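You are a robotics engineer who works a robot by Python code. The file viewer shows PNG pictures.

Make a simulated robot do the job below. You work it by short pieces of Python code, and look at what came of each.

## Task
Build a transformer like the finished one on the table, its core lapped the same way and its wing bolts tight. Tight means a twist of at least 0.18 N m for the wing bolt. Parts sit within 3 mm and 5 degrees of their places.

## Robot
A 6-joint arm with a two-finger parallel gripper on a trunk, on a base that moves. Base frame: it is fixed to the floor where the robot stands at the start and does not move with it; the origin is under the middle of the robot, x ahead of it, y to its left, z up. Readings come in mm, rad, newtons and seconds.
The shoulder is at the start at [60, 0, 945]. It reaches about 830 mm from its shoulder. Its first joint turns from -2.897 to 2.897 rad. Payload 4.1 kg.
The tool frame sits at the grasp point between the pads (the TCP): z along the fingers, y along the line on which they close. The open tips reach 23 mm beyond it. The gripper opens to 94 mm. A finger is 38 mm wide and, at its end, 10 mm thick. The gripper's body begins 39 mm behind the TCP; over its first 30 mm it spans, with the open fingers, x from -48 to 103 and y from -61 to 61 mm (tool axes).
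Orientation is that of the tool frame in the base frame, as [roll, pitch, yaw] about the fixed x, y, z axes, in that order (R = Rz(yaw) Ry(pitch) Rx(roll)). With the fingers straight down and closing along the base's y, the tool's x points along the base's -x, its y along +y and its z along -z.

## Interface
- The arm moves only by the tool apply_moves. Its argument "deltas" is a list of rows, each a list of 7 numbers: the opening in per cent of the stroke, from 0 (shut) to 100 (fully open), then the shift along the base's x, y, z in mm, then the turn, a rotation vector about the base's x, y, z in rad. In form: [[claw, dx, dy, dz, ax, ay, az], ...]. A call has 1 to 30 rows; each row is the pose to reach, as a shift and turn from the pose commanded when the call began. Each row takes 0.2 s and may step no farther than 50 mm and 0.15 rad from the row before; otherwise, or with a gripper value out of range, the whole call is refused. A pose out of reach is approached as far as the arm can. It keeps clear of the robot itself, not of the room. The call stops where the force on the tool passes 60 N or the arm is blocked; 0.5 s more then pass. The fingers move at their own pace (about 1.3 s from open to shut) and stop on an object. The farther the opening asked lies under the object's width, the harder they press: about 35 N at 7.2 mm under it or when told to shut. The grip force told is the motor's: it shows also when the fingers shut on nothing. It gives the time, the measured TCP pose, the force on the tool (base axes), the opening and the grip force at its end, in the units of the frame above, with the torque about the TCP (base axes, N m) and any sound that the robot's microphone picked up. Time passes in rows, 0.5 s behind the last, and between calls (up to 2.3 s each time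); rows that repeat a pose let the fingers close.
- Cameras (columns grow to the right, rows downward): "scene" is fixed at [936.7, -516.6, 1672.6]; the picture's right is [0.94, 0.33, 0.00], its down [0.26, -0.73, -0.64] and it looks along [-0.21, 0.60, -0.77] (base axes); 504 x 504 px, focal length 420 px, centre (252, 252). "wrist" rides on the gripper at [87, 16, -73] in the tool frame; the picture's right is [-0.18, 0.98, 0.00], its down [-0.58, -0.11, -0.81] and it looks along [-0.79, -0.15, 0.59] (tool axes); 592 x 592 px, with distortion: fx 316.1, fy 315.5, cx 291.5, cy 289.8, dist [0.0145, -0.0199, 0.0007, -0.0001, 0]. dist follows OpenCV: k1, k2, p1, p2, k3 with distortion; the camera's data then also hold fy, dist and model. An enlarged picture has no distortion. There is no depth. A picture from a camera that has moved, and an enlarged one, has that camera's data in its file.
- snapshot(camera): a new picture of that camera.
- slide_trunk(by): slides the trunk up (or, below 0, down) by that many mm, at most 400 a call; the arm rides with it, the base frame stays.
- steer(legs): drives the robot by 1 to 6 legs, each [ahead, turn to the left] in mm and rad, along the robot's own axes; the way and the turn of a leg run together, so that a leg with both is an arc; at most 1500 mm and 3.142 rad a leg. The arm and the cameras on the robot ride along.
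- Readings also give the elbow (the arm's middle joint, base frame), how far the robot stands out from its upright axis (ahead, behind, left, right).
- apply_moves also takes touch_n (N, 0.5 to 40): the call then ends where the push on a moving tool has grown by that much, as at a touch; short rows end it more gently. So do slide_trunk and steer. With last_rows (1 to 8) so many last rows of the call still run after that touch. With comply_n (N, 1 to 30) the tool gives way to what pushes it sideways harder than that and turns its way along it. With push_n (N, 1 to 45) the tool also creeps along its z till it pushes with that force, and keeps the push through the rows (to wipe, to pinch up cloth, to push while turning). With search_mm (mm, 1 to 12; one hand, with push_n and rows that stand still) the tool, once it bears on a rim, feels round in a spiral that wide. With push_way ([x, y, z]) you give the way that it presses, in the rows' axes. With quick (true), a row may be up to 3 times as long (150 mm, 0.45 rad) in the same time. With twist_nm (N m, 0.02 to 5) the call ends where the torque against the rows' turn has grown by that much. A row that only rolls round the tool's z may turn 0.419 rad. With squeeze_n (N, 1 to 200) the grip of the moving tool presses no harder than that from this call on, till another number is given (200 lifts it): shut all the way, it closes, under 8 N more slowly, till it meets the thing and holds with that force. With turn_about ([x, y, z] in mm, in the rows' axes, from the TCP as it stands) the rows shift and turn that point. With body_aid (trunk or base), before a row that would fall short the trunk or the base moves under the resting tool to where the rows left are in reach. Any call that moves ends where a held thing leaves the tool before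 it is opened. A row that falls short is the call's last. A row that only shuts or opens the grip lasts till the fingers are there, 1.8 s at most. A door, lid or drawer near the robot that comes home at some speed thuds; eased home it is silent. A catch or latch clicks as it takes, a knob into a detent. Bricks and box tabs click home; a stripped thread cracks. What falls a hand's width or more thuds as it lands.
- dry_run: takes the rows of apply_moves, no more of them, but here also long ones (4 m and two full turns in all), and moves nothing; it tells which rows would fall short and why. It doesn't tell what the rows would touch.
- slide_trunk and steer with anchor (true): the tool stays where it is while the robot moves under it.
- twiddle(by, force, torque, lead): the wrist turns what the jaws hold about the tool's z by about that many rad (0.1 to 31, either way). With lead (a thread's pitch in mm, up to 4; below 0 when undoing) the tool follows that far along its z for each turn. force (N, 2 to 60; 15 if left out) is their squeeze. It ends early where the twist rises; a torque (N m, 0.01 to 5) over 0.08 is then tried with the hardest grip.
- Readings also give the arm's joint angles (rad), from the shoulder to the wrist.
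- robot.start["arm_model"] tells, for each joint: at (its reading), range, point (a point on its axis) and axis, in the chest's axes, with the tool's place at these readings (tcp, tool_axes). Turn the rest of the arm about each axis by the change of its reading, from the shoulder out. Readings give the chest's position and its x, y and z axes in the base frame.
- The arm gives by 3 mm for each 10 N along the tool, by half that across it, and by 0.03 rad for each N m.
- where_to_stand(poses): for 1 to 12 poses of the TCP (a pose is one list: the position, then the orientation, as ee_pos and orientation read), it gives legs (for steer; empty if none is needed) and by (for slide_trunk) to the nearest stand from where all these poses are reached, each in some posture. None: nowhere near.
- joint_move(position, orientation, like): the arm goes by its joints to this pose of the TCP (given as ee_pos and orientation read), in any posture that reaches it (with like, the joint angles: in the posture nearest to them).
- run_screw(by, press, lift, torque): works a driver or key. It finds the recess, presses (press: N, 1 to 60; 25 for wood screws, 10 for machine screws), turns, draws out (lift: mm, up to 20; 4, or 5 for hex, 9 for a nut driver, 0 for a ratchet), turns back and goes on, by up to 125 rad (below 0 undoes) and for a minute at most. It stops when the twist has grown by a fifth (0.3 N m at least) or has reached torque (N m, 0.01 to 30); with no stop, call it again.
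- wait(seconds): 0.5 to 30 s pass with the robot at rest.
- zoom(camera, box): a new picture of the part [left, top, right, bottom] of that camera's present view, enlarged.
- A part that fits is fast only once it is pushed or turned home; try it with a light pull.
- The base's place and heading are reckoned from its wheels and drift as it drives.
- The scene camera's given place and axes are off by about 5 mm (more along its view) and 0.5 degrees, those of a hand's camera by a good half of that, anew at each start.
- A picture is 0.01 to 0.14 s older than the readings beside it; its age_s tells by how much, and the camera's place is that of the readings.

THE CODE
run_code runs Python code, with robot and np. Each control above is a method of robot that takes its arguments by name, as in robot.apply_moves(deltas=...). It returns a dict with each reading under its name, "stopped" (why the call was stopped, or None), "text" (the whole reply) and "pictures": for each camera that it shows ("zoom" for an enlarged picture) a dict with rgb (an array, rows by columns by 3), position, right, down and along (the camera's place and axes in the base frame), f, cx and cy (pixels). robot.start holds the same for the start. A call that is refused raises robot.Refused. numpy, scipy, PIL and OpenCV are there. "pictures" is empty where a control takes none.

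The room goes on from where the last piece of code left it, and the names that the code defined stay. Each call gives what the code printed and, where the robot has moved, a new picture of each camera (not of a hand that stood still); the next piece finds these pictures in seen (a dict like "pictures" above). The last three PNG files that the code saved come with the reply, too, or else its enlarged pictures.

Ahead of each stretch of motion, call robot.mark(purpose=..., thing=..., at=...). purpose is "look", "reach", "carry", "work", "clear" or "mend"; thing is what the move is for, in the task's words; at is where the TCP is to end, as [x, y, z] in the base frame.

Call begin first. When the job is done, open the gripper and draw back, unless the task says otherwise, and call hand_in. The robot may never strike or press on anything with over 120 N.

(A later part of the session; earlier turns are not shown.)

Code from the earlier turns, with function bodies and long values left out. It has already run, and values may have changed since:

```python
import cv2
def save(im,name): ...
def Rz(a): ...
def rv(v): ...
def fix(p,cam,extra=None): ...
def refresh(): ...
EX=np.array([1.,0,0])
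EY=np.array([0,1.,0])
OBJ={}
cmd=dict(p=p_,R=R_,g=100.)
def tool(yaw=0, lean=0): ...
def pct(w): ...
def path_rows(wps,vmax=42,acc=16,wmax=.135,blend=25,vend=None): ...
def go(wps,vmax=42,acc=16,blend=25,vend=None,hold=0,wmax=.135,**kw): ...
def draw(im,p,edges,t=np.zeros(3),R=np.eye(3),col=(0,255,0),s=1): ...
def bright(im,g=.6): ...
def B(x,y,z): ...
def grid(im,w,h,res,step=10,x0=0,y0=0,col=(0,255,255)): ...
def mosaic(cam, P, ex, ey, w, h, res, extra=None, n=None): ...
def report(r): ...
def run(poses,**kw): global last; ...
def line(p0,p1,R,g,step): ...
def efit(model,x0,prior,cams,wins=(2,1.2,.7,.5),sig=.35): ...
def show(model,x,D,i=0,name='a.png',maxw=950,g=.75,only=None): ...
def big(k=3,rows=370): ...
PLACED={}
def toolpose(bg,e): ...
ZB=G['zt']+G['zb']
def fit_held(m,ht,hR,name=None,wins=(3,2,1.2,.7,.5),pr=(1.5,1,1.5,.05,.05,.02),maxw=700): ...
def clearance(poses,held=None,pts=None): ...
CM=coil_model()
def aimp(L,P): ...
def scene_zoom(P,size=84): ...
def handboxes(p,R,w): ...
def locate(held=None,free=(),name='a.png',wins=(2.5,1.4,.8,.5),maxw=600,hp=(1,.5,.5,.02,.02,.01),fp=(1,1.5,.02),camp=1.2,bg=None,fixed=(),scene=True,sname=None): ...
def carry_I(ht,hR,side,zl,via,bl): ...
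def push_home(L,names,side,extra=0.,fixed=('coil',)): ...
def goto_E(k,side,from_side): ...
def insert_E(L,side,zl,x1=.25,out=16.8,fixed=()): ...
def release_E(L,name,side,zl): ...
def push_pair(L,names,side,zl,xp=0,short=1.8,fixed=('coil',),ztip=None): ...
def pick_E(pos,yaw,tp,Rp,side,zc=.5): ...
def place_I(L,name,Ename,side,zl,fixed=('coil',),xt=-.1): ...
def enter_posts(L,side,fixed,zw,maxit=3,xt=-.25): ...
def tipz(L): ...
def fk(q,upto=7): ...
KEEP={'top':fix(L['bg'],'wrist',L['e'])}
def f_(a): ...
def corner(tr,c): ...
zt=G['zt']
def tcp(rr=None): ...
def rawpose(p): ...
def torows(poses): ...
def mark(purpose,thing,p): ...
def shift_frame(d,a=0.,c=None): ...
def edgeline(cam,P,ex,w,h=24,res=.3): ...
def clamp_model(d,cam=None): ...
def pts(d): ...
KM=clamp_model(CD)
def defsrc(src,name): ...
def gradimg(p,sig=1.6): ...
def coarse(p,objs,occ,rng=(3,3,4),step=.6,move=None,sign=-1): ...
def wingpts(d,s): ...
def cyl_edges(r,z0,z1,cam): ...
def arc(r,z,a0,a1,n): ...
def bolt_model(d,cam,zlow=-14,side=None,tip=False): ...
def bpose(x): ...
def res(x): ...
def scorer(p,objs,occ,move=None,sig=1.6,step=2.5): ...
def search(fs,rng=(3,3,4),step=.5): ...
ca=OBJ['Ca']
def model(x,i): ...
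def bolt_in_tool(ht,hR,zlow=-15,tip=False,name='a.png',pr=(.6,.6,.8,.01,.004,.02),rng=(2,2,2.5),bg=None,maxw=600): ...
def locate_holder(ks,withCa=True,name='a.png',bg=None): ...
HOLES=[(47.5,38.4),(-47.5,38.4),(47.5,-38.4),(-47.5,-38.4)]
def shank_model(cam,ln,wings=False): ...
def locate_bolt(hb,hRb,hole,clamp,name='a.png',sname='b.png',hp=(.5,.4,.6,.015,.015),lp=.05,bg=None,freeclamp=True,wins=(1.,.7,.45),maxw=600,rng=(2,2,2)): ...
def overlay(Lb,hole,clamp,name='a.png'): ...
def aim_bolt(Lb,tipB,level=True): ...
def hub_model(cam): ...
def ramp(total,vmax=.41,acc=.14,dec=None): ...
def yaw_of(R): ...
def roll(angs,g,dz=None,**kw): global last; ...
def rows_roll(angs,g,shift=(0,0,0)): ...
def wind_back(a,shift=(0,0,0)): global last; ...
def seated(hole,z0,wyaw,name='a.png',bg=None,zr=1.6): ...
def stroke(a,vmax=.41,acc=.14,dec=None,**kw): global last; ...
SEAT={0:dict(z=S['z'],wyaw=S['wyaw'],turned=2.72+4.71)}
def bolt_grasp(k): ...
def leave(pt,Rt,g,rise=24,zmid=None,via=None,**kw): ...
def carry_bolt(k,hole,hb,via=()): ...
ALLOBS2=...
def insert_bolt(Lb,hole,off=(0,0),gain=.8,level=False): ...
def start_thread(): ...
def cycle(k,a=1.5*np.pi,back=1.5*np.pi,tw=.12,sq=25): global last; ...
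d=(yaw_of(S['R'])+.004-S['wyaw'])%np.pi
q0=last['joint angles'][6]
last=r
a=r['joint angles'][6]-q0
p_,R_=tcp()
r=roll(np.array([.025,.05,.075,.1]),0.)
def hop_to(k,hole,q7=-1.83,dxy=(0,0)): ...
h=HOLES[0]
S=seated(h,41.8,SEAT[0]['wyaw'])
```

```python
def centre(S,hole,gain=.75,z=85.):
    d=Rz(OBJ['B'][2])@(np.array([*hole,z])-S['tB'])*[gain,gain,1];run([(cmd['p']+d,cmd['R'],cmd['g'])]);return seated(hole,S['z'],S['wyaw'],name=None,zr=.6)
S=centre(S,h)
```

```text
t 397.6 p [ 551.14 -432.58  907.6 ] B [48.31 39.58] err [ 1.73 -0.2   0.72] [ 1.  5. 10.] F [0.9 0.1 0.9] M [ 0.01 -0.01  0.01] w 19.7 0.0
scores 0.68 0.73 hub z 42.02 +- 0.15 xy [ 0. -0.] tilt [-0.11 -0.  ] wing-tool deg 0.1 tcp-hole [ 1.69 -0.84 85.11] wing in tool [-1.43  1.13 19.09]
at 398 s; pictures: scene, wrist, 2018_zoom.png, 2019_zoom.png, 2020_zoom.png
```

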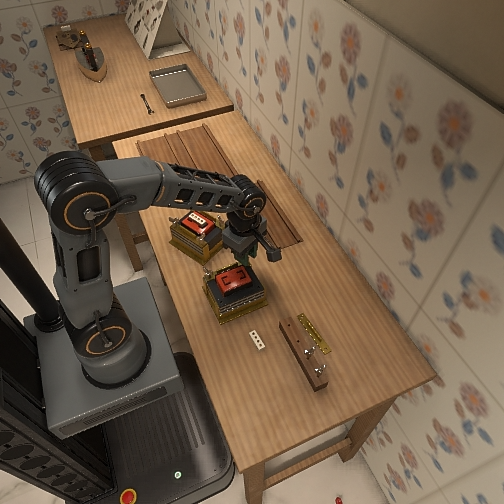

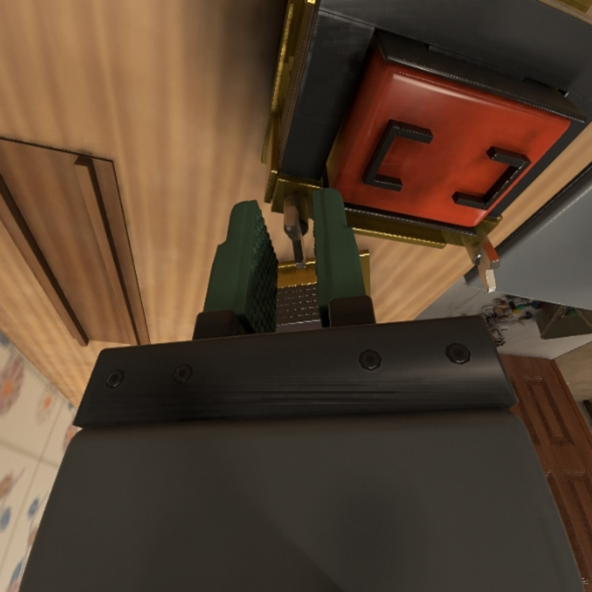

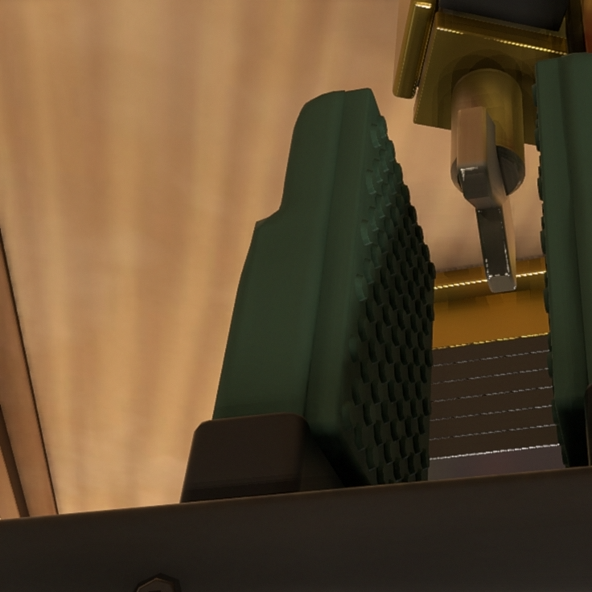

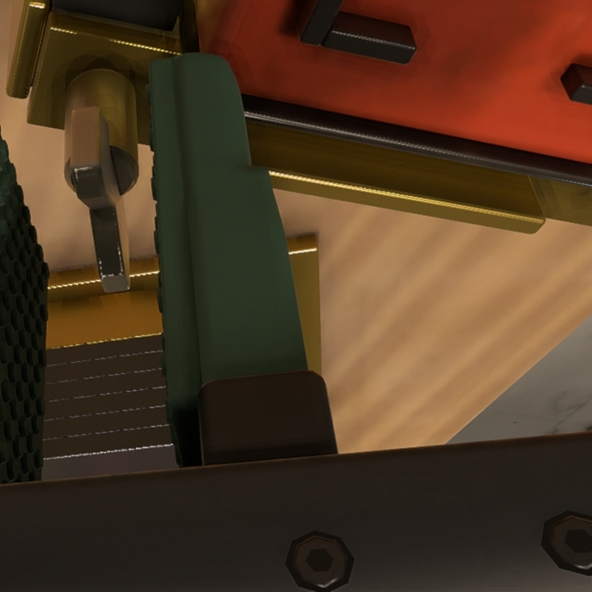

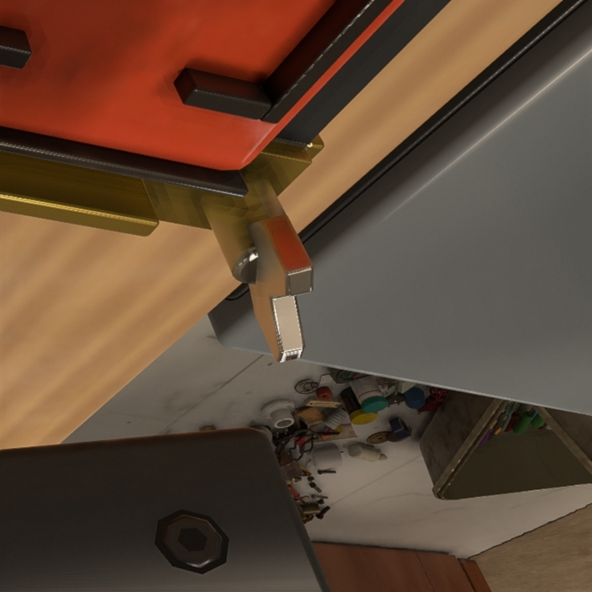

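```python
mark('work','wing bolt',B(*h,ZB+85))
q0=last['joint angles'][6]
r=stroke(2.86-q0,twist_nm=.15,squeeze_n=200);SEAT[0]['turned']+=r['joint angles'][6]-q0
assert not r['stopped']
c_=B(*h,0)+[.2,.3,0];sh=np.r_[(c_-cmd['p'])[:2],0]*.7
r=wind_back(1.5*np.pi,sh)
S=seated(h,41.4,yaw_of(cmd['R'])+np.pi/2);print(SEAT[0])
```

```text
t 401.7 p [ 549.74 -433.33  905.5 ] B [46.88 38.91] err [ 0.34 -0.95 -1.38] [-1.  1.  4.] F [-1.6 -3.3  0.5] M [-0.02 -0.01  0.02] w 3.0 35.3
   q7 -1.838 -> 2.869 dz -2.1
t 405.7 p [ 551.07 -432.66  906.3 ] B [48.24 39.52] err [ 0.84  0.51 -0.58] [4. 4. 7.] F [-0.1  0.2  0. ] M [ 0.01 -0.01  0.01] w 31.5 0.1
   q7 -1.855
scores 0.58 0.73 hub z 41.6 +- 0.14 xy [ 0.02 -0.06] tilt [-0.01 -0.15] wing-tool deg 89.6 tcp-hole [ 1.06  0.03 84.41] wing in tool [-0.25  0.96 18.81]
{'z': np.float64(41.78392549449392), 'wyaw': np.float64(-1.1023247842451436), 'turned': 12.137}
at 406 s; pictures: scene, wrist, a.png
```

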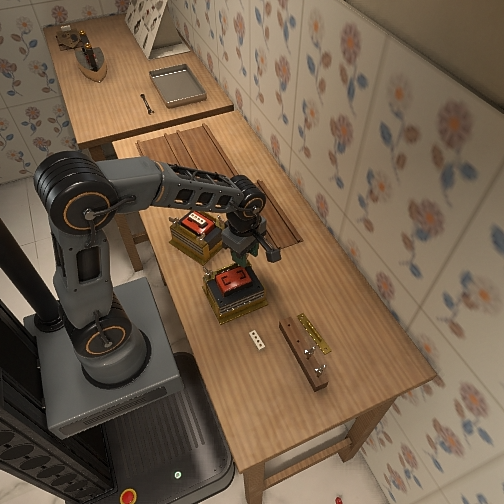

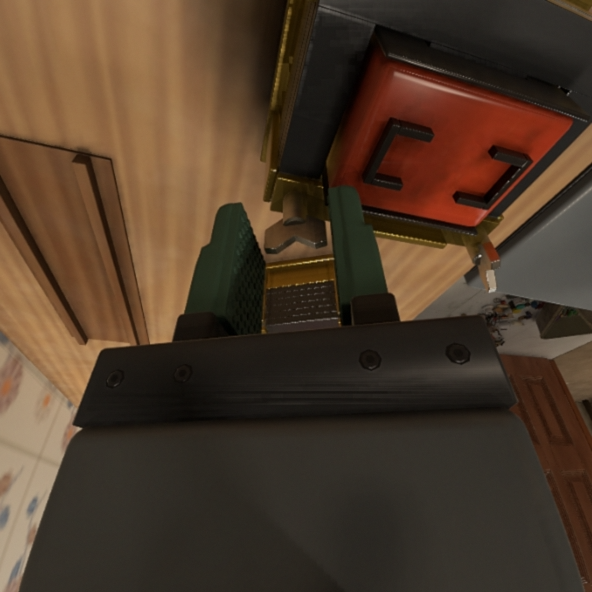

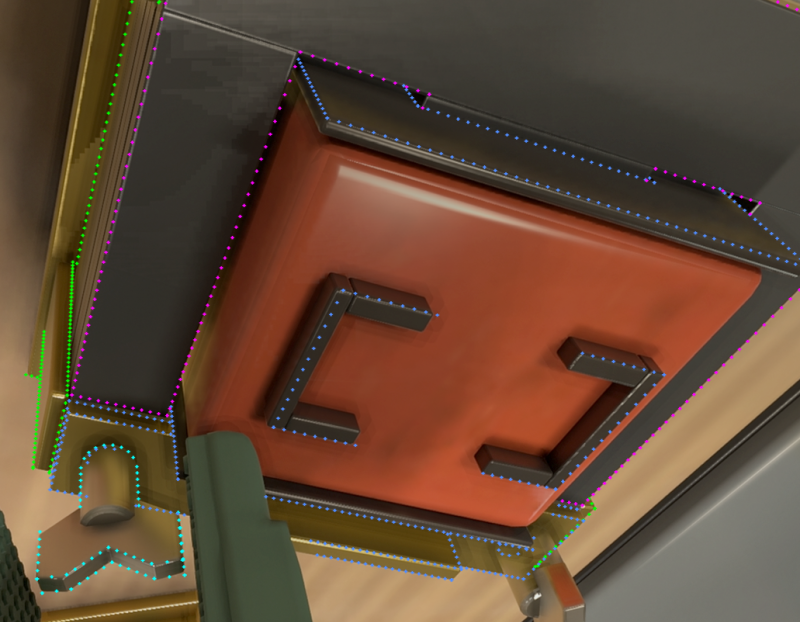

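```python
r=cycle(0,tw=.13,sq=200);assert not r['stopped']
q0=last['joint angles'][6]
r=stroke(2.87-q0,twist_nm=.13);SEAT[0]['turned']+=r['joint angles'][6]-q0
assert not r['stopped']
r=wind_back(last['joint angles'][6]+2.85)
S=seated(h,40.3,yaw_of(cmd['R'])+2*np.pi-5.72);print(SEAT[0])
```

```text
t 413.1 p [ 551.5  -432.93  906.2 ] B [48.66 39.22] err [ 1.27  0.24 -0.68] [6. 2. 6.] F [-0.3 -0.6 -0.3] M [-0.    0.01  0.  ] w 31.5 0.0
   q7 -1.855 -> -1.854 turned 16.85
t 417.2 p [ 549.74 -433.19  905.3 ] B [46.88 39.05] err [-0.49 -0.02 -1.58] [5. 6. 1.] F [-2.   0.4 -0.9] M [ 0.06  0.31 -0.01] w 2.5 35.1
   q7 -1.854 -> 2.875 dz -0.9
t 421.9 p [ 551.43 -433.14  907.9 ] B [48.58 39.01] err [1.2  0.03 1.02] [-2.  2.  8.] F [-0.6  0.4 -0.4] M [ 0.01 -0.04  0.02] w 31.9 0.0
   q7 -2.848
scores 0.68 0.65 hub z 40.25 +- 0.15 xy [-0.02  0.05] tilt [0.06 0.06] wing-tool deg 32.2 tcp-hole [ 2.31 -0.13 84.55] wing in tool [-2.3   0.07 20.3 ]
{'z': np.float64(41.78392549449392), 'wyaw': np.float64(-1.1023247842451436), 'turned': 21.578388980384688}
at 422 s; pictures: scene, wrist, a.png
```

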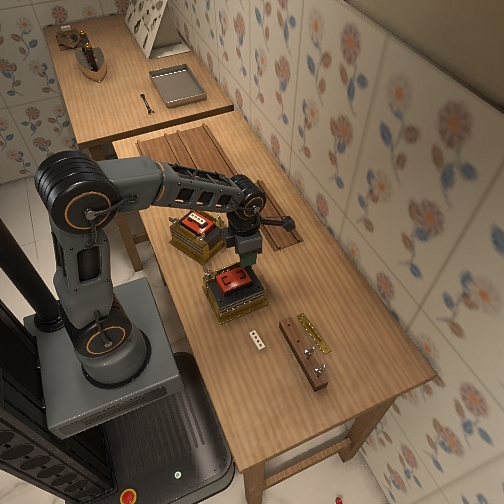

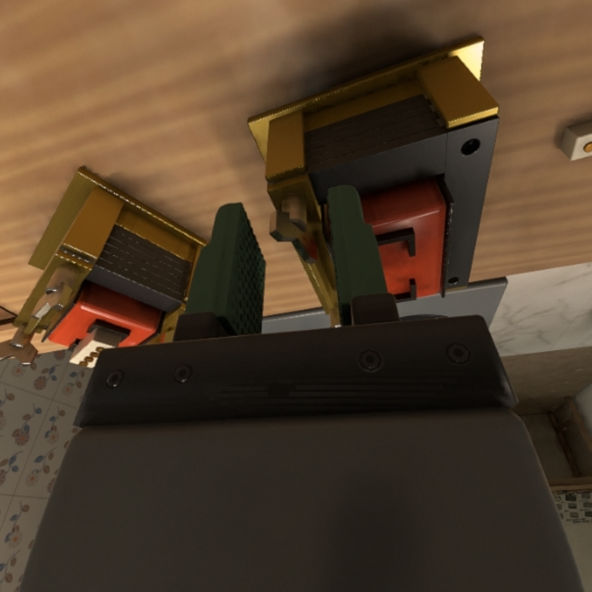

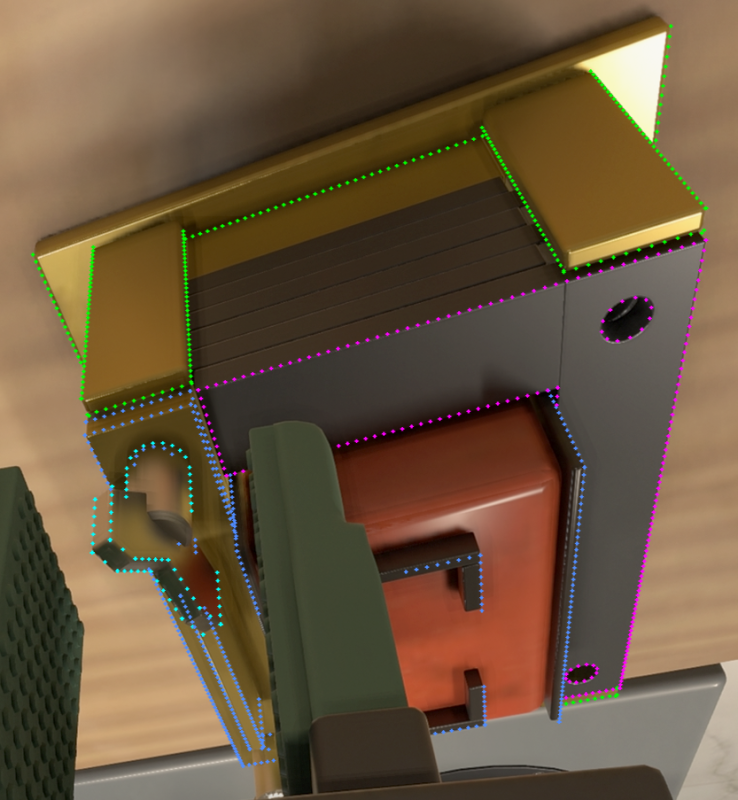

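```python
def finish(k,lag,total=25.65,tw=.3):
    global last
    SEAT[k]['turned']+=lag;a=total-SEAT[k]['turned'];q0=last['joint angles'][6]
    s=np.linspace(0,a,400);v=np.minimum(np.minimum(.34,np.sqrt(2*.12*s+.002)),np.maximum(.05+(a-s)*.055,.1+(a-s-1.6)*.3));t=np.r_[0,np.cumsum(np.diff(s)*2/(v[1:]+v[:-1]))];N=min(29,int(np.ceil(t[-1])))
    ang=np.interp(np.arange(1,N+1)*t[-1]/N,t,s);print(N,np.diff(np.r_[0,ang]).round(2))
    r=robot.apply_moves(deltas=rows_roll([0.],0.)+rows_roll(ang,0.),twist_nm=tw,squeeze_n=200);last=r;d=r['joint angles'][6]-q0
    if r['stopped']: p_,R_=tcp();cmd.update(p=p_,R=R_)
    else: cmd['R']=rv(cmd['R'][:,2]*a)@cmd['R']
    cmd['g']=0.;SEAT[k]['turned']+=d;report(r);print('turned',SEAT[k]['turned'],'q7',r['joint angles'][6]);refresh();return r
r=finish(0,np.radians(32.2))
```

```text
27 [0.1  0.22 0.32 0.34 0.32 0.24 0.18 0.14 0.14 0.13 0.12 0.11 0.11 0.1  0.1  0.09 0.09 0.08 0.08 0.07 0.07 0.07 0.06 0.06 0.06 0.05 0.05]
t 431.0 p [ 549.6  -433.48  905.9 ] B [46.74 38.77] err [-0.63 -0.3  -0.98] [-3.  4. 14.] F [-6.5  2.8  1.8] M [0.15 0.34 0.24] w 2.7 35.2
turned 25.644384999526864 q7 0.656
at 431 s; pictures: scene, wrist
```

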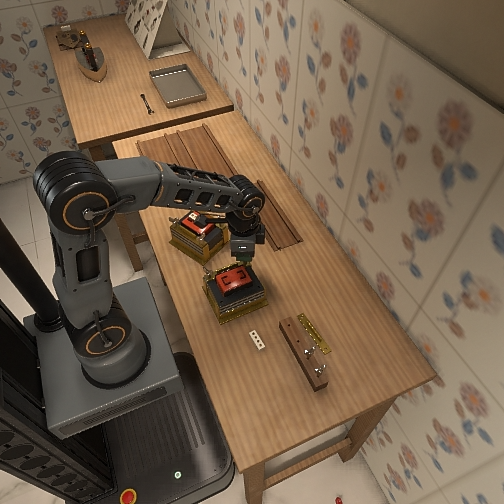

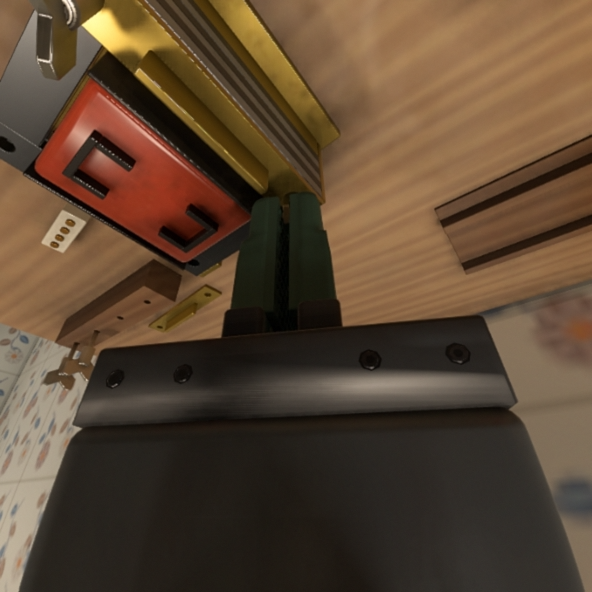

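```python
q0=last['joint angles'][6]
r=roll(np.arange(1,6)*.05,0.,twist_nm=.15);SEAT[0]['turned']+=r['joint angles'][6]-q0;print(SEAT[0])
z=scene_zoom(np.array([620,-640,810.]));save(cv2.resize(bright(z['rgb'],.8),None,fx=1.5,fy=1.5,interpolation=cv2.INTER_CUBIC),'a.png')
im=bright(mosaic('scene',np.array([620,-650,zt+4.]),EX,EY,110,140,.2),.8);save(grid(im,110,140,.2,10,620,-650),'b.png')
im=bright(mosaic('scene',np.array([620,-650,828.]),EX,EY,110,140,.2),.8);save(grid(im,110,140,.2,10,620,-650),'c.png')
```

```text
t 432.3 p [ 549.81 -433.26  905.9 ] B [46.95 38.98] err [-0.42 -0.09 -0.98] [-0.  5. 17.] F [-4.8  3.3  0.5] M [0.01 0.11 0.35] w 2.7 35.0
   q7 0.656 -> 0.901 dz 0.0
{'z': np.float64(41.78392549449392), 'wyaw': np.float64(-1.1023247842451436), 'turned': np.float64(25.889384999526865)}
at 432 s; pictures: scene, wrist, a.png, b.png, c.png
```

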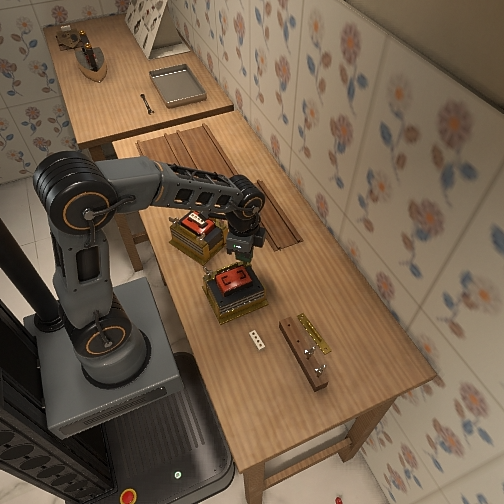

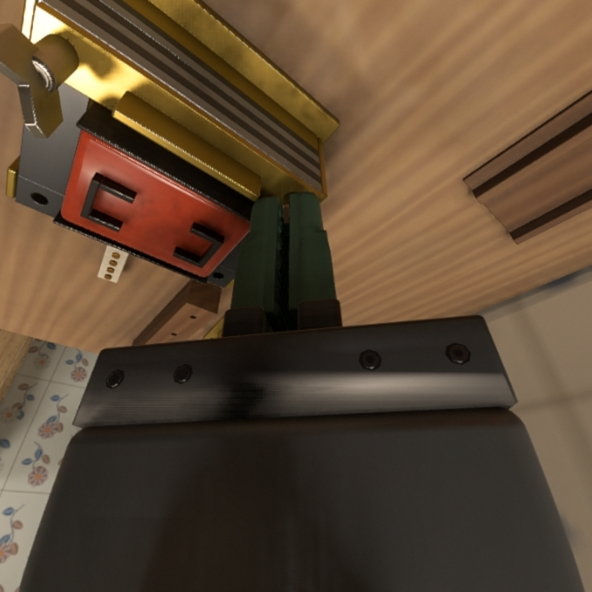

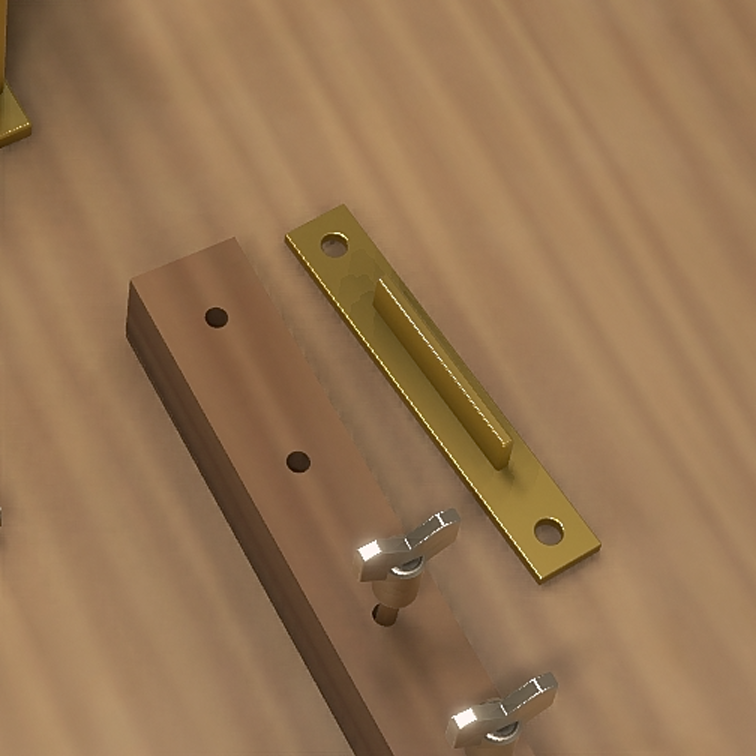

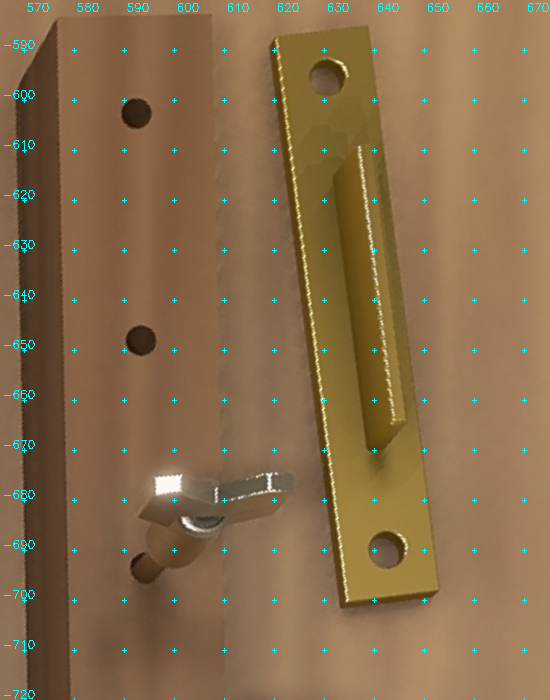

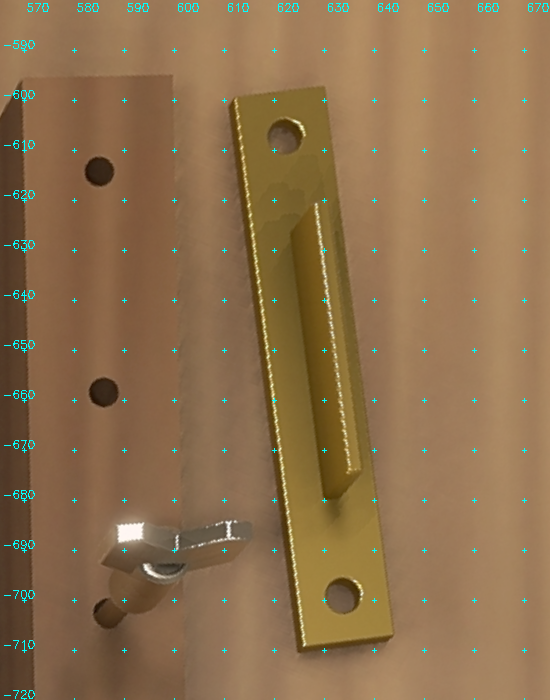

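```python
SEAT[0]['torque']=.35;SEAT[0]['wyaw']=yaw_of(tcp()[1])
p0=cmd['p'].copy();R0=cmd['R'];mark('clear','wing bolt',p0+[0,0,24]);run([(p0,R0,pct(20))])
ny=np.array([np.sin(ca[2]),-np.cos(ca[2]),0]);Rc=tool(ca[2]-np.pi/2-.004)
grasp=np.array([ca[0],ca[1],zt+29.9])+ny*11;hov=grasp+[0,0,36];print(grasp)
mark('reach','clamp bar',grasp)
wps=[(p0+[0,0,32],R0,pct(20)),(np.array([630,-590,935.]),Rc,pct(68)),(hov+[0,0,25],Rc,pct(68)),(hov,Rc,pct(68))]
OB3=np.vstack([ALLOBS2,[B(s*47.5+a,38.4+b,ZB+70) for s in(-1,1) for a in range(-13,14,4) for b in range(-13,14,4)],[(u_,v_,828.) for u_ in(570,585,600) for v_ in range(-770,-594,5)]])
ps=path_rows(wps,blend=[12,35,12],vend=9);print(clearance(ps[3:],pts=OB3),clearance([(grasp,Rc,pct(68))],pts=OB3))
go(wps,blend=[12,35,12],vend=9)
def fit_part2(m,pos,yaw,name='a.png',rng=(3,3,3.5),others=(),maxw=800,bg=None):
    bg=bg or big();wc=fix(bg,'wrist');tp,Rp=toolpose(bg,np.zeros(6));occ=handboxes(tp,Rp,last['width'])+list(others)
    s,sc_=search([scorer(wc,[m+(pos,Rz(yaw))],occ,step=1.5)],rng)
    model=lambda x,i:([m+(pos+x[:3],Rz(yaw+x[3])@rv([x[4],x[5],0]))],occ,wc)
    x,sd,D=efit(model,np.r_[s,0,0,0],np.r_[1.5,1.5,1.5,.02,.003,.003],1,(1,.7,.45))
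    show(model,x,D,0,name,maxw);print('part shift',x[:3],np.degrees(x[3:]),'sd',sd[:3],'score',round(sc_,2),'in tool',Rp.T@(pos+x[:3]-tp));return pos+x[:3],yaw+x[3],tp,Rp
cp,cy,tp,Rp=fit_part2(KM,np.array([ca[0],ca[1],zt]),ca[2])
```

```text
t 433.4 p [ 549.73 -433.05  905.8 ] B [46.89 39.19] err [-0.5   0.12 -1.08] [-0.  5. 17.] F [ 0.6 -0.3  1. ] M [ 0.   -0.03  0.03] w 20.0 0.0
    ['mean force: [-0.29, -0.18, 0.39]']
[ 647.34 -641.39  829.45]
(np.float64(24.5), 'f+', 0) (np.float64(22.7), 'f+', 0)
t 436.4 p [ 648.39 -641.14  865.3 ] B [ 134.9  -173.62] err [ 1.05  0.25 -0.15] [ 5. -0.  8.] F [-0.3 -1.4 -0.6] M [ 0.01  0.04 -0.01] w 67.7 0.1
part shift [ 0.92  0.75 -0.37] [ 0.37  0.04 -0.14] sd [0.06 0.04 0.1 ] score 0.73 in tool [12.09  1.52 66.37]
at 436 s; pictures: scene, wrist, a.png
```

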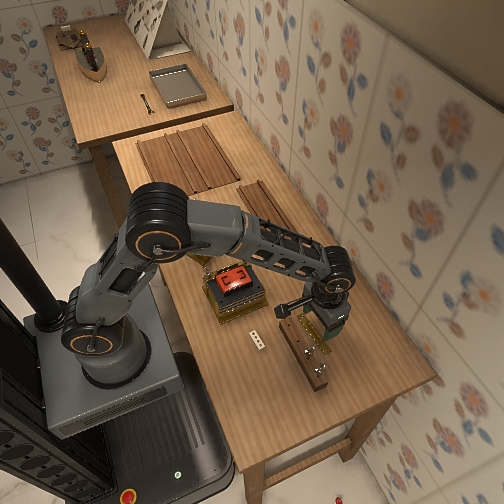

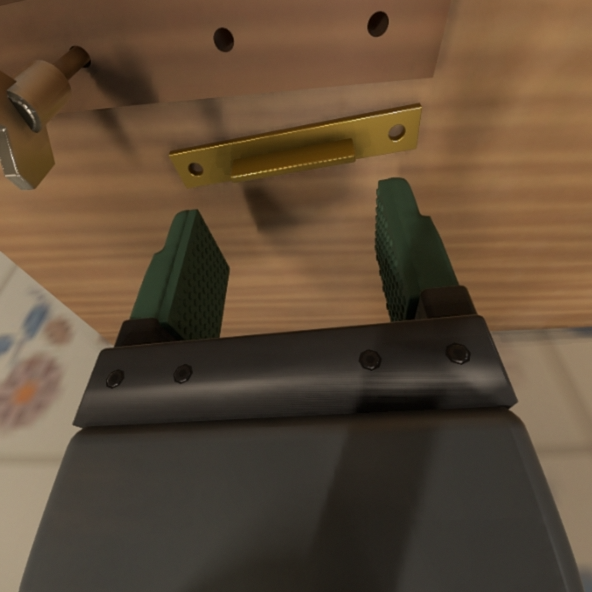

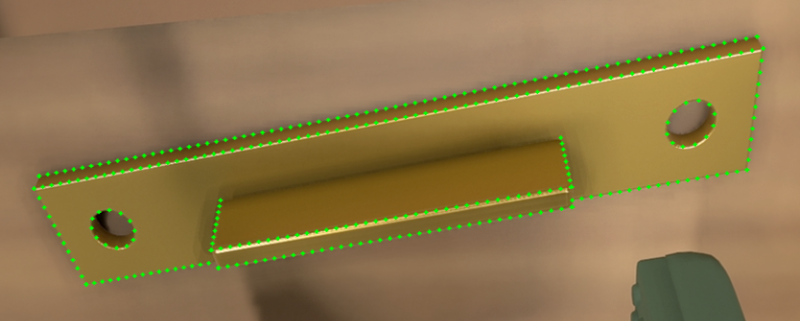

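```python
d=Rp.T@(cp-tp)-[11.4,0,29.9];pg=cmd['p']+Rp@(d*[.7,.75,1])
tyaw=yaw_of(Rp);print(np.degrees(cy-np.pi/2-tyaw))
go([(pg+[0,0,12],Rc,pct(66)),(pg,Rc,pct(66))],vmax=16,acc=8,blend=3,vend=4)
p3,y3,tp,Rp=fit_part2(KM,cp,cy)
ht=Rp.T@(p3-tp);hR=Rp.T@Rz(y3)
assert abs(ht[1])<2 and 28.3<ht[2]<32 and 10<ht[0]<13.5
ht[1]=0
run([(cmd['p'],cmd['R'],0.)])
ht,hR=fit_held(KM,ht,hR,'b.png',wins=(1.2,.8,.5),pr=(.7,.5,.7,.01,.02,.015));print(ht)
```

```text
0.27429534629237434
t 437.9 p [ 648.26 -641.57  829.8 ] B [ 134.75 -174.04] err [ 1.54 -1.43  0.81] [4. 2. 8.] F [0.8 0.1 0.3] M [-0.02  0.05  0.  ] w 65.7 0.0
part shift [-0.72 -0.43  0.9 ] [-0.14  0.08  0.04] sd [0.07 0.05 0.09] score 0.74 in tool [11.59  0.39 29.66]
t 439.0 p [ 648.26 -641.57  829.9 ] B [ 134.75 -174.04] err [ 1.54 -1.43  0.91] [4. 2. 8.] F [ 0.2 -1.   0. ] M [-0.04 -0.02  0.01] w 55.2 34.6
    ['mean force: [0.02, -0.35, 0.13]']
in hand shift [-0.02 -0.09  0.31] deg [0.46 0.07 0.01] sd [0.1  0.11 0.11] [0.25 0.3  0.24] world deg [ 0.45  0.03 97.47]
[11.57 -0.09 29.97]
at 439 s; pictures: scene, wrist, a.png, b.png
```

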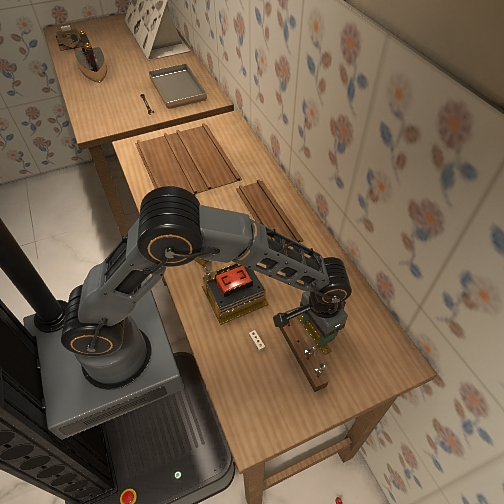

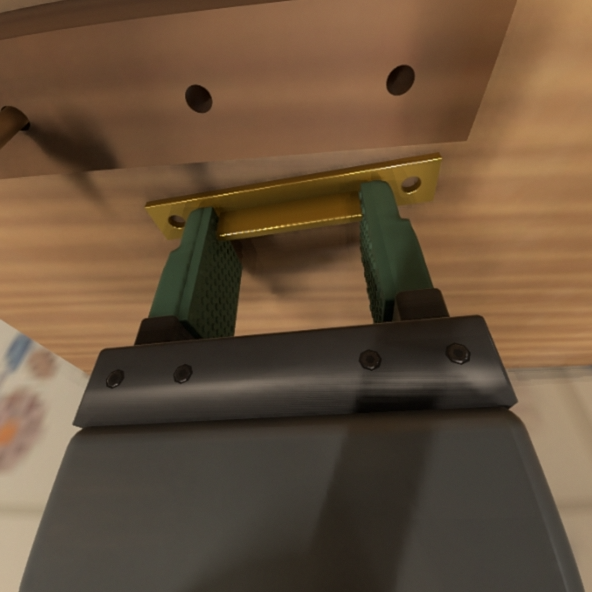

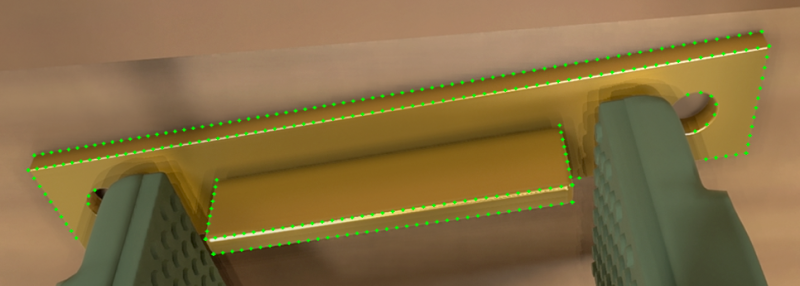

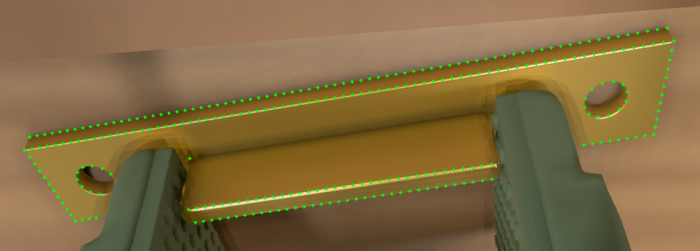

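```python
Rw=Rz(OBJ['B'][2])@hR.T;Rw=tool(yaw_of(Rw)-.006);print(np.degrees(yaw_of(Rw)))
fin=B(0,-38.3,ZB+36)-Rw@ht;hov=fin+[0,0,7]+Rz(OBJ['B'][2])@[0,-3,0]
mark('carry','clamp bar',fin)
p0=cmd['p'].copy();R0=cmd['R']
wps=[(p0+[0,0,45],None,0.),(p0+[-25,25,92],tool(-.15),0.),(hov+[8,-12,32],Rw,0.),(hov+[0,-1,18],Rw,0.),(hov,Rw,0.)]
ps=path_rows(wps,blend=[20,35,8,6],vend=6);print(len(ps),clearance(ps[2:-6],held=(KM,ht,hR),pts=OB3),clearance(ps[-6:],held=(KM,ht,hR),pts=OB3))
assert abs(np.degrees(yaw_of(Rw))+87)<3
go(wps,blend=[20,35,8,6],vend=6)
L=locate(held=(KM,ht,hR),fixed=['coil','C1','E6'],hp=(.3,.2,.3,.005,.005,.005),rotp=.003,maxw=900,sname='b.png')
```

```text
-87.5989692930974
19 (np.float64(29.9), 'part', 0) (np.float64(3.7), 'part', 5)
t 443.1 p [ 508.92 -528.53  895.  ] B [  1.3  -54.11] err [ 1.38 -1.17 -0.64] [-6. -1.  8.] F [-0.   0.6 -0.9] M [-0.01 -0.01 -0.01] w 55.2 34.8
coarse [ 0.8 -0.6  1.2] 0.66
cam e [ 0.53 -0.55  1.57] [ 1.1 -0.9  0.3] sd [0.24 0.13 0.12] scene e [-0.1  -0.12  0.02] tcp in B [  1.06 -53.69  73.78] yaw 89.84 -cmd [ 1.07 -0.82  0.82]
held in B [  1.04 -41.97  43.95] deg [ 0.46  0.34 -0.1 ] | slip [ 0.14 -0.01 -0.13] [-0.01  0.01 -0.09]
at 443 s; pictures: scene, wrist, a.png, b.png
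```

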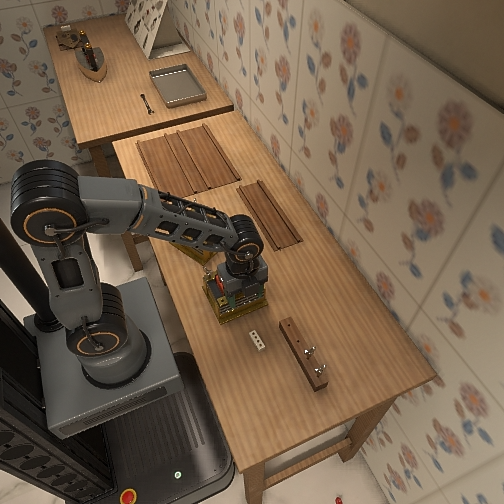

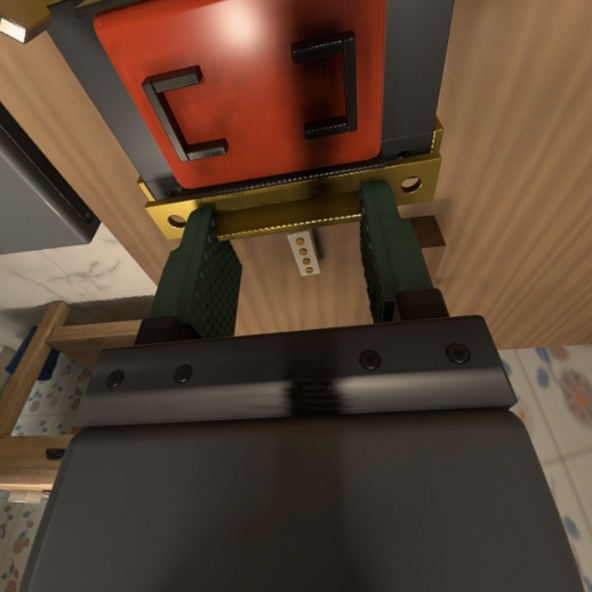

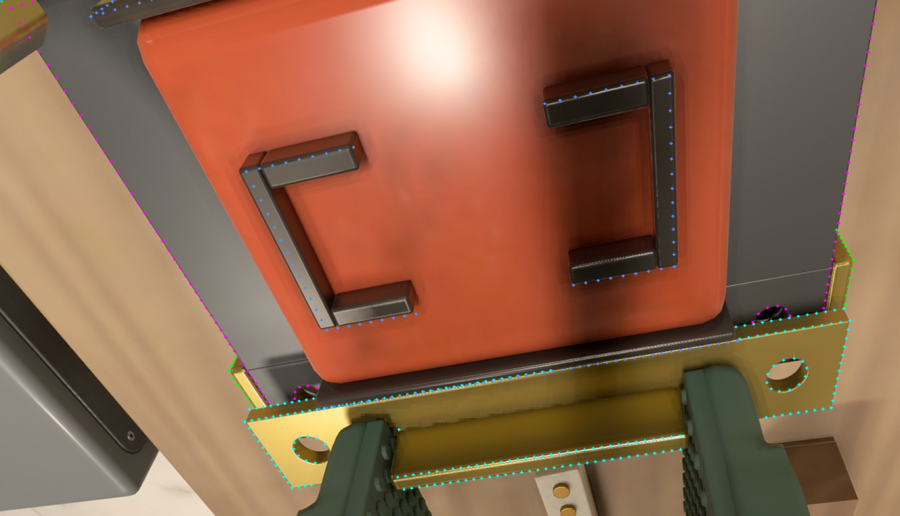

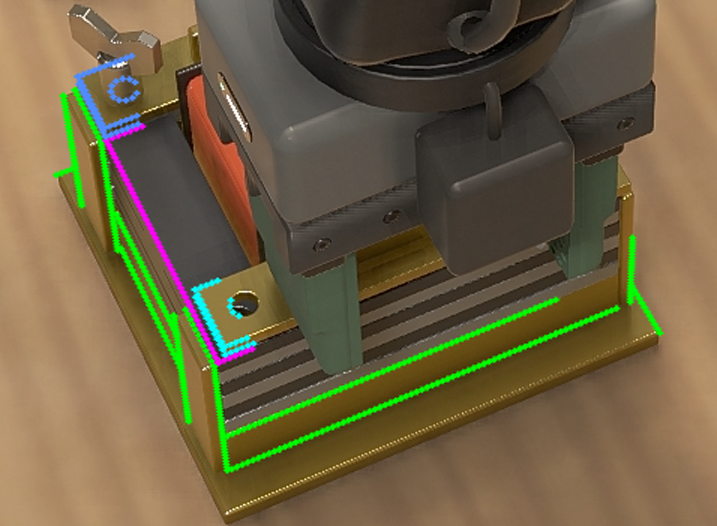

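```python
ht,hR=L['ht'],L['hR']
b=aimp(L,(0.1,-38.8,38.));p0=cmd['p'].copy()
run(line(p0,b,cmd['R'],0.,2.4),touch_n=4)
L=locate(held=(KM,ht,hR),fixed=['coil','C1','E6'],hp=(.15,.1,.15,.003,.003,.003),rotp=.003,maxw=900,sname='b.png')
```

```text
t 444.2 p [ 507.56 -525.31  890.6 ] B [  0.1  -50.82] err [ 1.11 -1.07  0.91] [-6. -1.  8.] F [-0.4  0.6 -0.4] M [-0.    0.03  0.  ] w 55.2 34.8
coarse [0.4 0.  2.6] 0.56
cam e [ 0.04 -0.2   2.  ] [ 0.8 -3.7  3.4] sd [0.17 0.14 0.1 ] scene e [-0.18 -0.09  0.05] tcp in B [  0.03 -50.24  68.8 ] yaw -89.8 -cmd [ 0.99 -0.54  1.79]
held in B [  0.03 -38.75  38.83] deg [0.3  0.1  0.42] | slip [-0.16  0.02  0.11] [-0.01 -0.11  0.16]
at 444 s; pictures: scene, wrist, a.png, b.png
```

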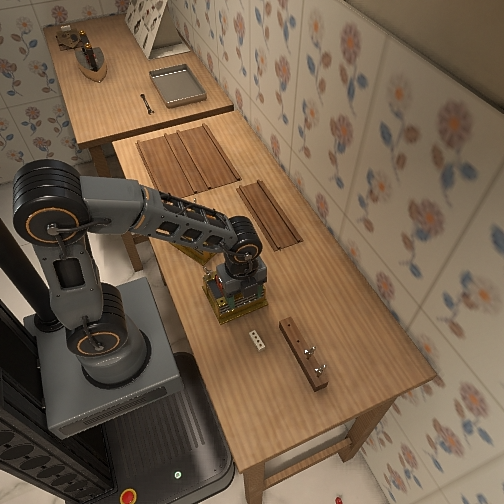

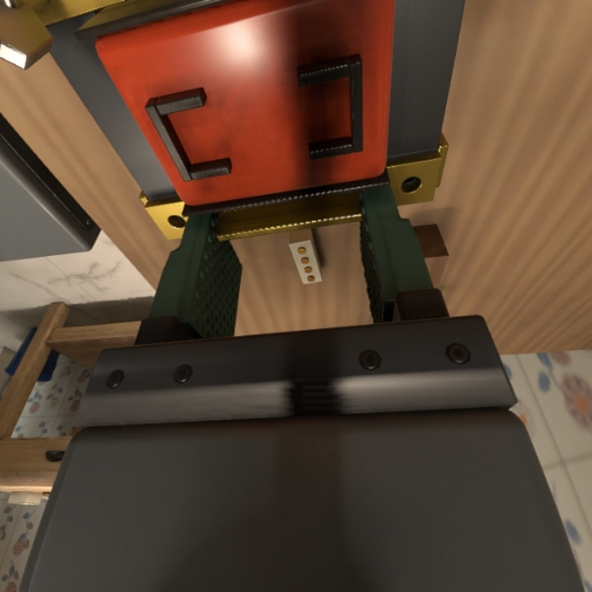

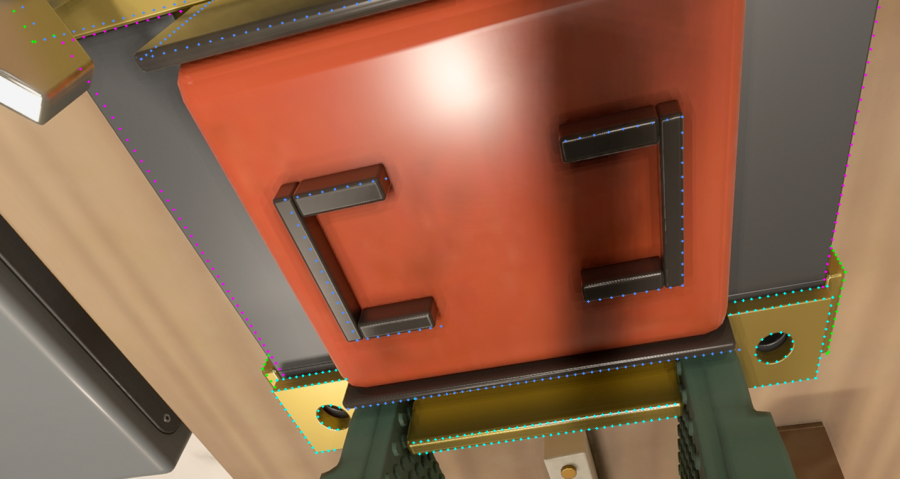

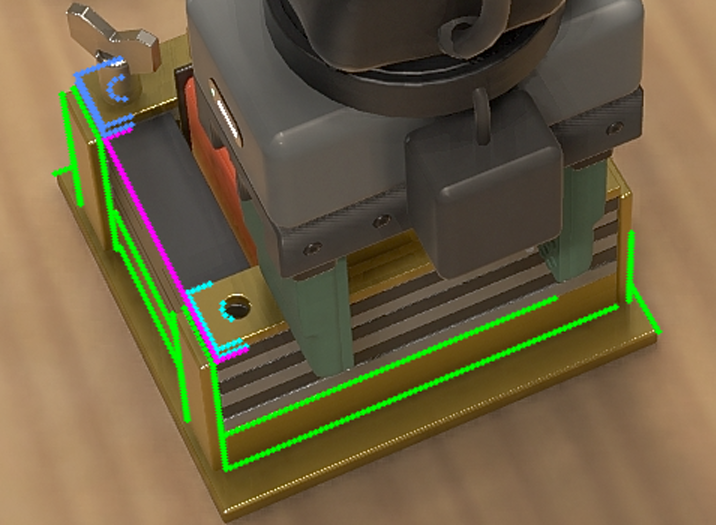

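```python
print(PLACED['coil'][1:],[np.round(np.array(e),1).tolist() for e in CM[0]][:40],CM[1])
def coil_model(d,cam,r=.35):
    xo,xi,yo,yi,xa,zt_,zr,fx,fo,fi,fz=d;ed=[];bx=[([-34,-25.5,0],[34,25.5,zr])]
    top=lambda a,b:min(a[2],b[2])>zt_-1
    for s in(-1,1):
        b=([min(s*xi,s*xo),-yo,zr],[max(s*xi,s*xo),yo,zt_]);bx.append(b)
        ed+=[([s*xo,-yo,zt_],[s*xo,yo,zt_]),([s*xi,-yi,zt_],[s*xi,yi,zt_]),([s*xo,-yo,zr],[s*xo,yo,zr]),([s*xi,-yi,zr],[s*xi,yi,zr])]
        for q in(-1,1):
            bx.append(([min(s*xa,s*xi),min(q*yi,q*yo),zr],[max(s*xa,s*xi),max(q*yi,q*yo),zt_]))
            for z in(zt_,zr): ed+=[([s*xa,q*yo,z],[s*xo,q*yo,z]),([s*xa,q*yi,z],[s*xi,q*yi,z]),([s*xa,q*yi,z],[s*xa,q*yo,z])]
        bx.append(([-fx,min(s*fi,s*fo),36.5],[fx,max(s*fi,s*fo),fz]))
        ed+=[([-fx,s*fo,fz],[fx,s*fo,fz]),([-fx,s*fi,fz],[fx,s*fi,fz])]+[([q*fx,s*fo,38],[q*fx,s*fo,fz]) for q in(-1,1)]
    # keep only edges that show against another colour: silhouettes and feet
    keep=[]
    for a,b in ed: keep.append((np.array(a,float),np.array(b,float)))
    return keep,bx
C0=np.array([26.6,23.9,11.1,8.4,12,58.5,53.5,36.8,27.6,25.6,55.])
im=bright(KEEP['top']['rgb'],.75).copy();m,a,b,z_,yw=PLACED['coil'];Rb=Rz(OBJ['B'][2])
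draw(im,KEEP['top'],coil_model(C0,None)[0],B(a,b,ZB),Rb@Rz(yw));save(cv2.resize(im[360:700,680:1100],None,fx=2.4,fy=2.4,interpolation=cv2.INTER_CUBIC),'a.png')
wc=fix(L['bg'],'wrist',L['e']);im=bright(wc['rgb'],.75).copy();draw(im,wc,coil_model(C0,None)[0],B(a,b,ZB),Rb@Rz(yw));save(im[20:680,200:1250],'b.png')
```

```text
(np.float64(0.86424130095132), np.float64(0.020201920961067966), -17, np.float64(-0.0009330215168611086)) [[[-36.8, -27.6, 72.2], [36.8, -27.6, 72.2]], [[-36.8, -27.6, 0.0], [-36.8, -27.6, 72.2]], [[36.8, -27.6, 0.0], [36.8, -27.6, 72.2]], [[-19.6, -27.6, 54.6], [19.6, -27.6, 54.6]], [[-19.6, -27.6, 16.0], [-19.6, -27.6, 54.6]], [[19.6, -27.6, 16.0], [19.6, -27.6, 54.6]], [[-26.5, -11.2, 76.0], [-26.5, 11.2, 76.0]], [[-26.5, -11.2, 76.0], [-12.0, -11.2, 76.0]], [[-26.5, 11.2, 76.0], [-12.0, 11.2, 76.0]], [[-36.8, 27.6, 72.2], [36.8, 27.6, 72.2]], [[-36.8, 27.6, 0.0], [-36.8, 27.6, 72.2]], [[36.8, 27.6, 0.0], [36.8, 27.6, 72.2]], [[-19.6, 27.6, 54.6], [19.6, 27.6, 54.6]], [[-19.6, 27.6, 16.0], [-19.6, 27.6, 54.6]], [[19.6, 27.6, 16.0], [19.6, 27.6, 54.6]], [[26.5, -11.2, 76.0], [26.5, 11.2, 76.0]], [[26.5, -11.2, 76.0], [12.0, -11.2, 76.0]], [[26.5, 11.2, 76.0], [12.0, 11.2, 76.0]]] [([-36.8, -27.6, 0], [-19.65, -26.200000000000003, 72.2]), ([19.65, -27.6, 0], [36.8, -26.200000000000003, 72.2]), ([-20.65, -27.6, 0], [20.65, -26.200000000000003, 16]), ([-20.65, -27.6, 54.6], [20.65, -26.200000000000003, 72.2]), ([-26.5, -11.2, 70], [-24, 11.2, 76]), ([-36.8, 26.200000000000003, 0], [-19.65, 27.6, 72.2]), ([19.65, 26.200000000000003, 0], [36.8, 27.6, 72.2]), ([-20.65, 26.200000000000003, 0], [20.65, 27.6, 16]), ([-20.65, 26.200000000000003, 54.6], [20.65, 27.6, 72.2]), ([24, -11.2, 70], [26.5, 11.2, 76]), ([-35, -27.1, 1], [-19.65, 27.1, 70.5]), ([19.65,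 -27.1, 1], [35, 27.1, 70.5]), ([-20.65, -27.1, 1], [20.65, 27.1, 16]), ([-20.65, -27.1, 54.6], [20.65, 27.1, 70.5])]
at 444 s; pictures: a.png, b.png
```

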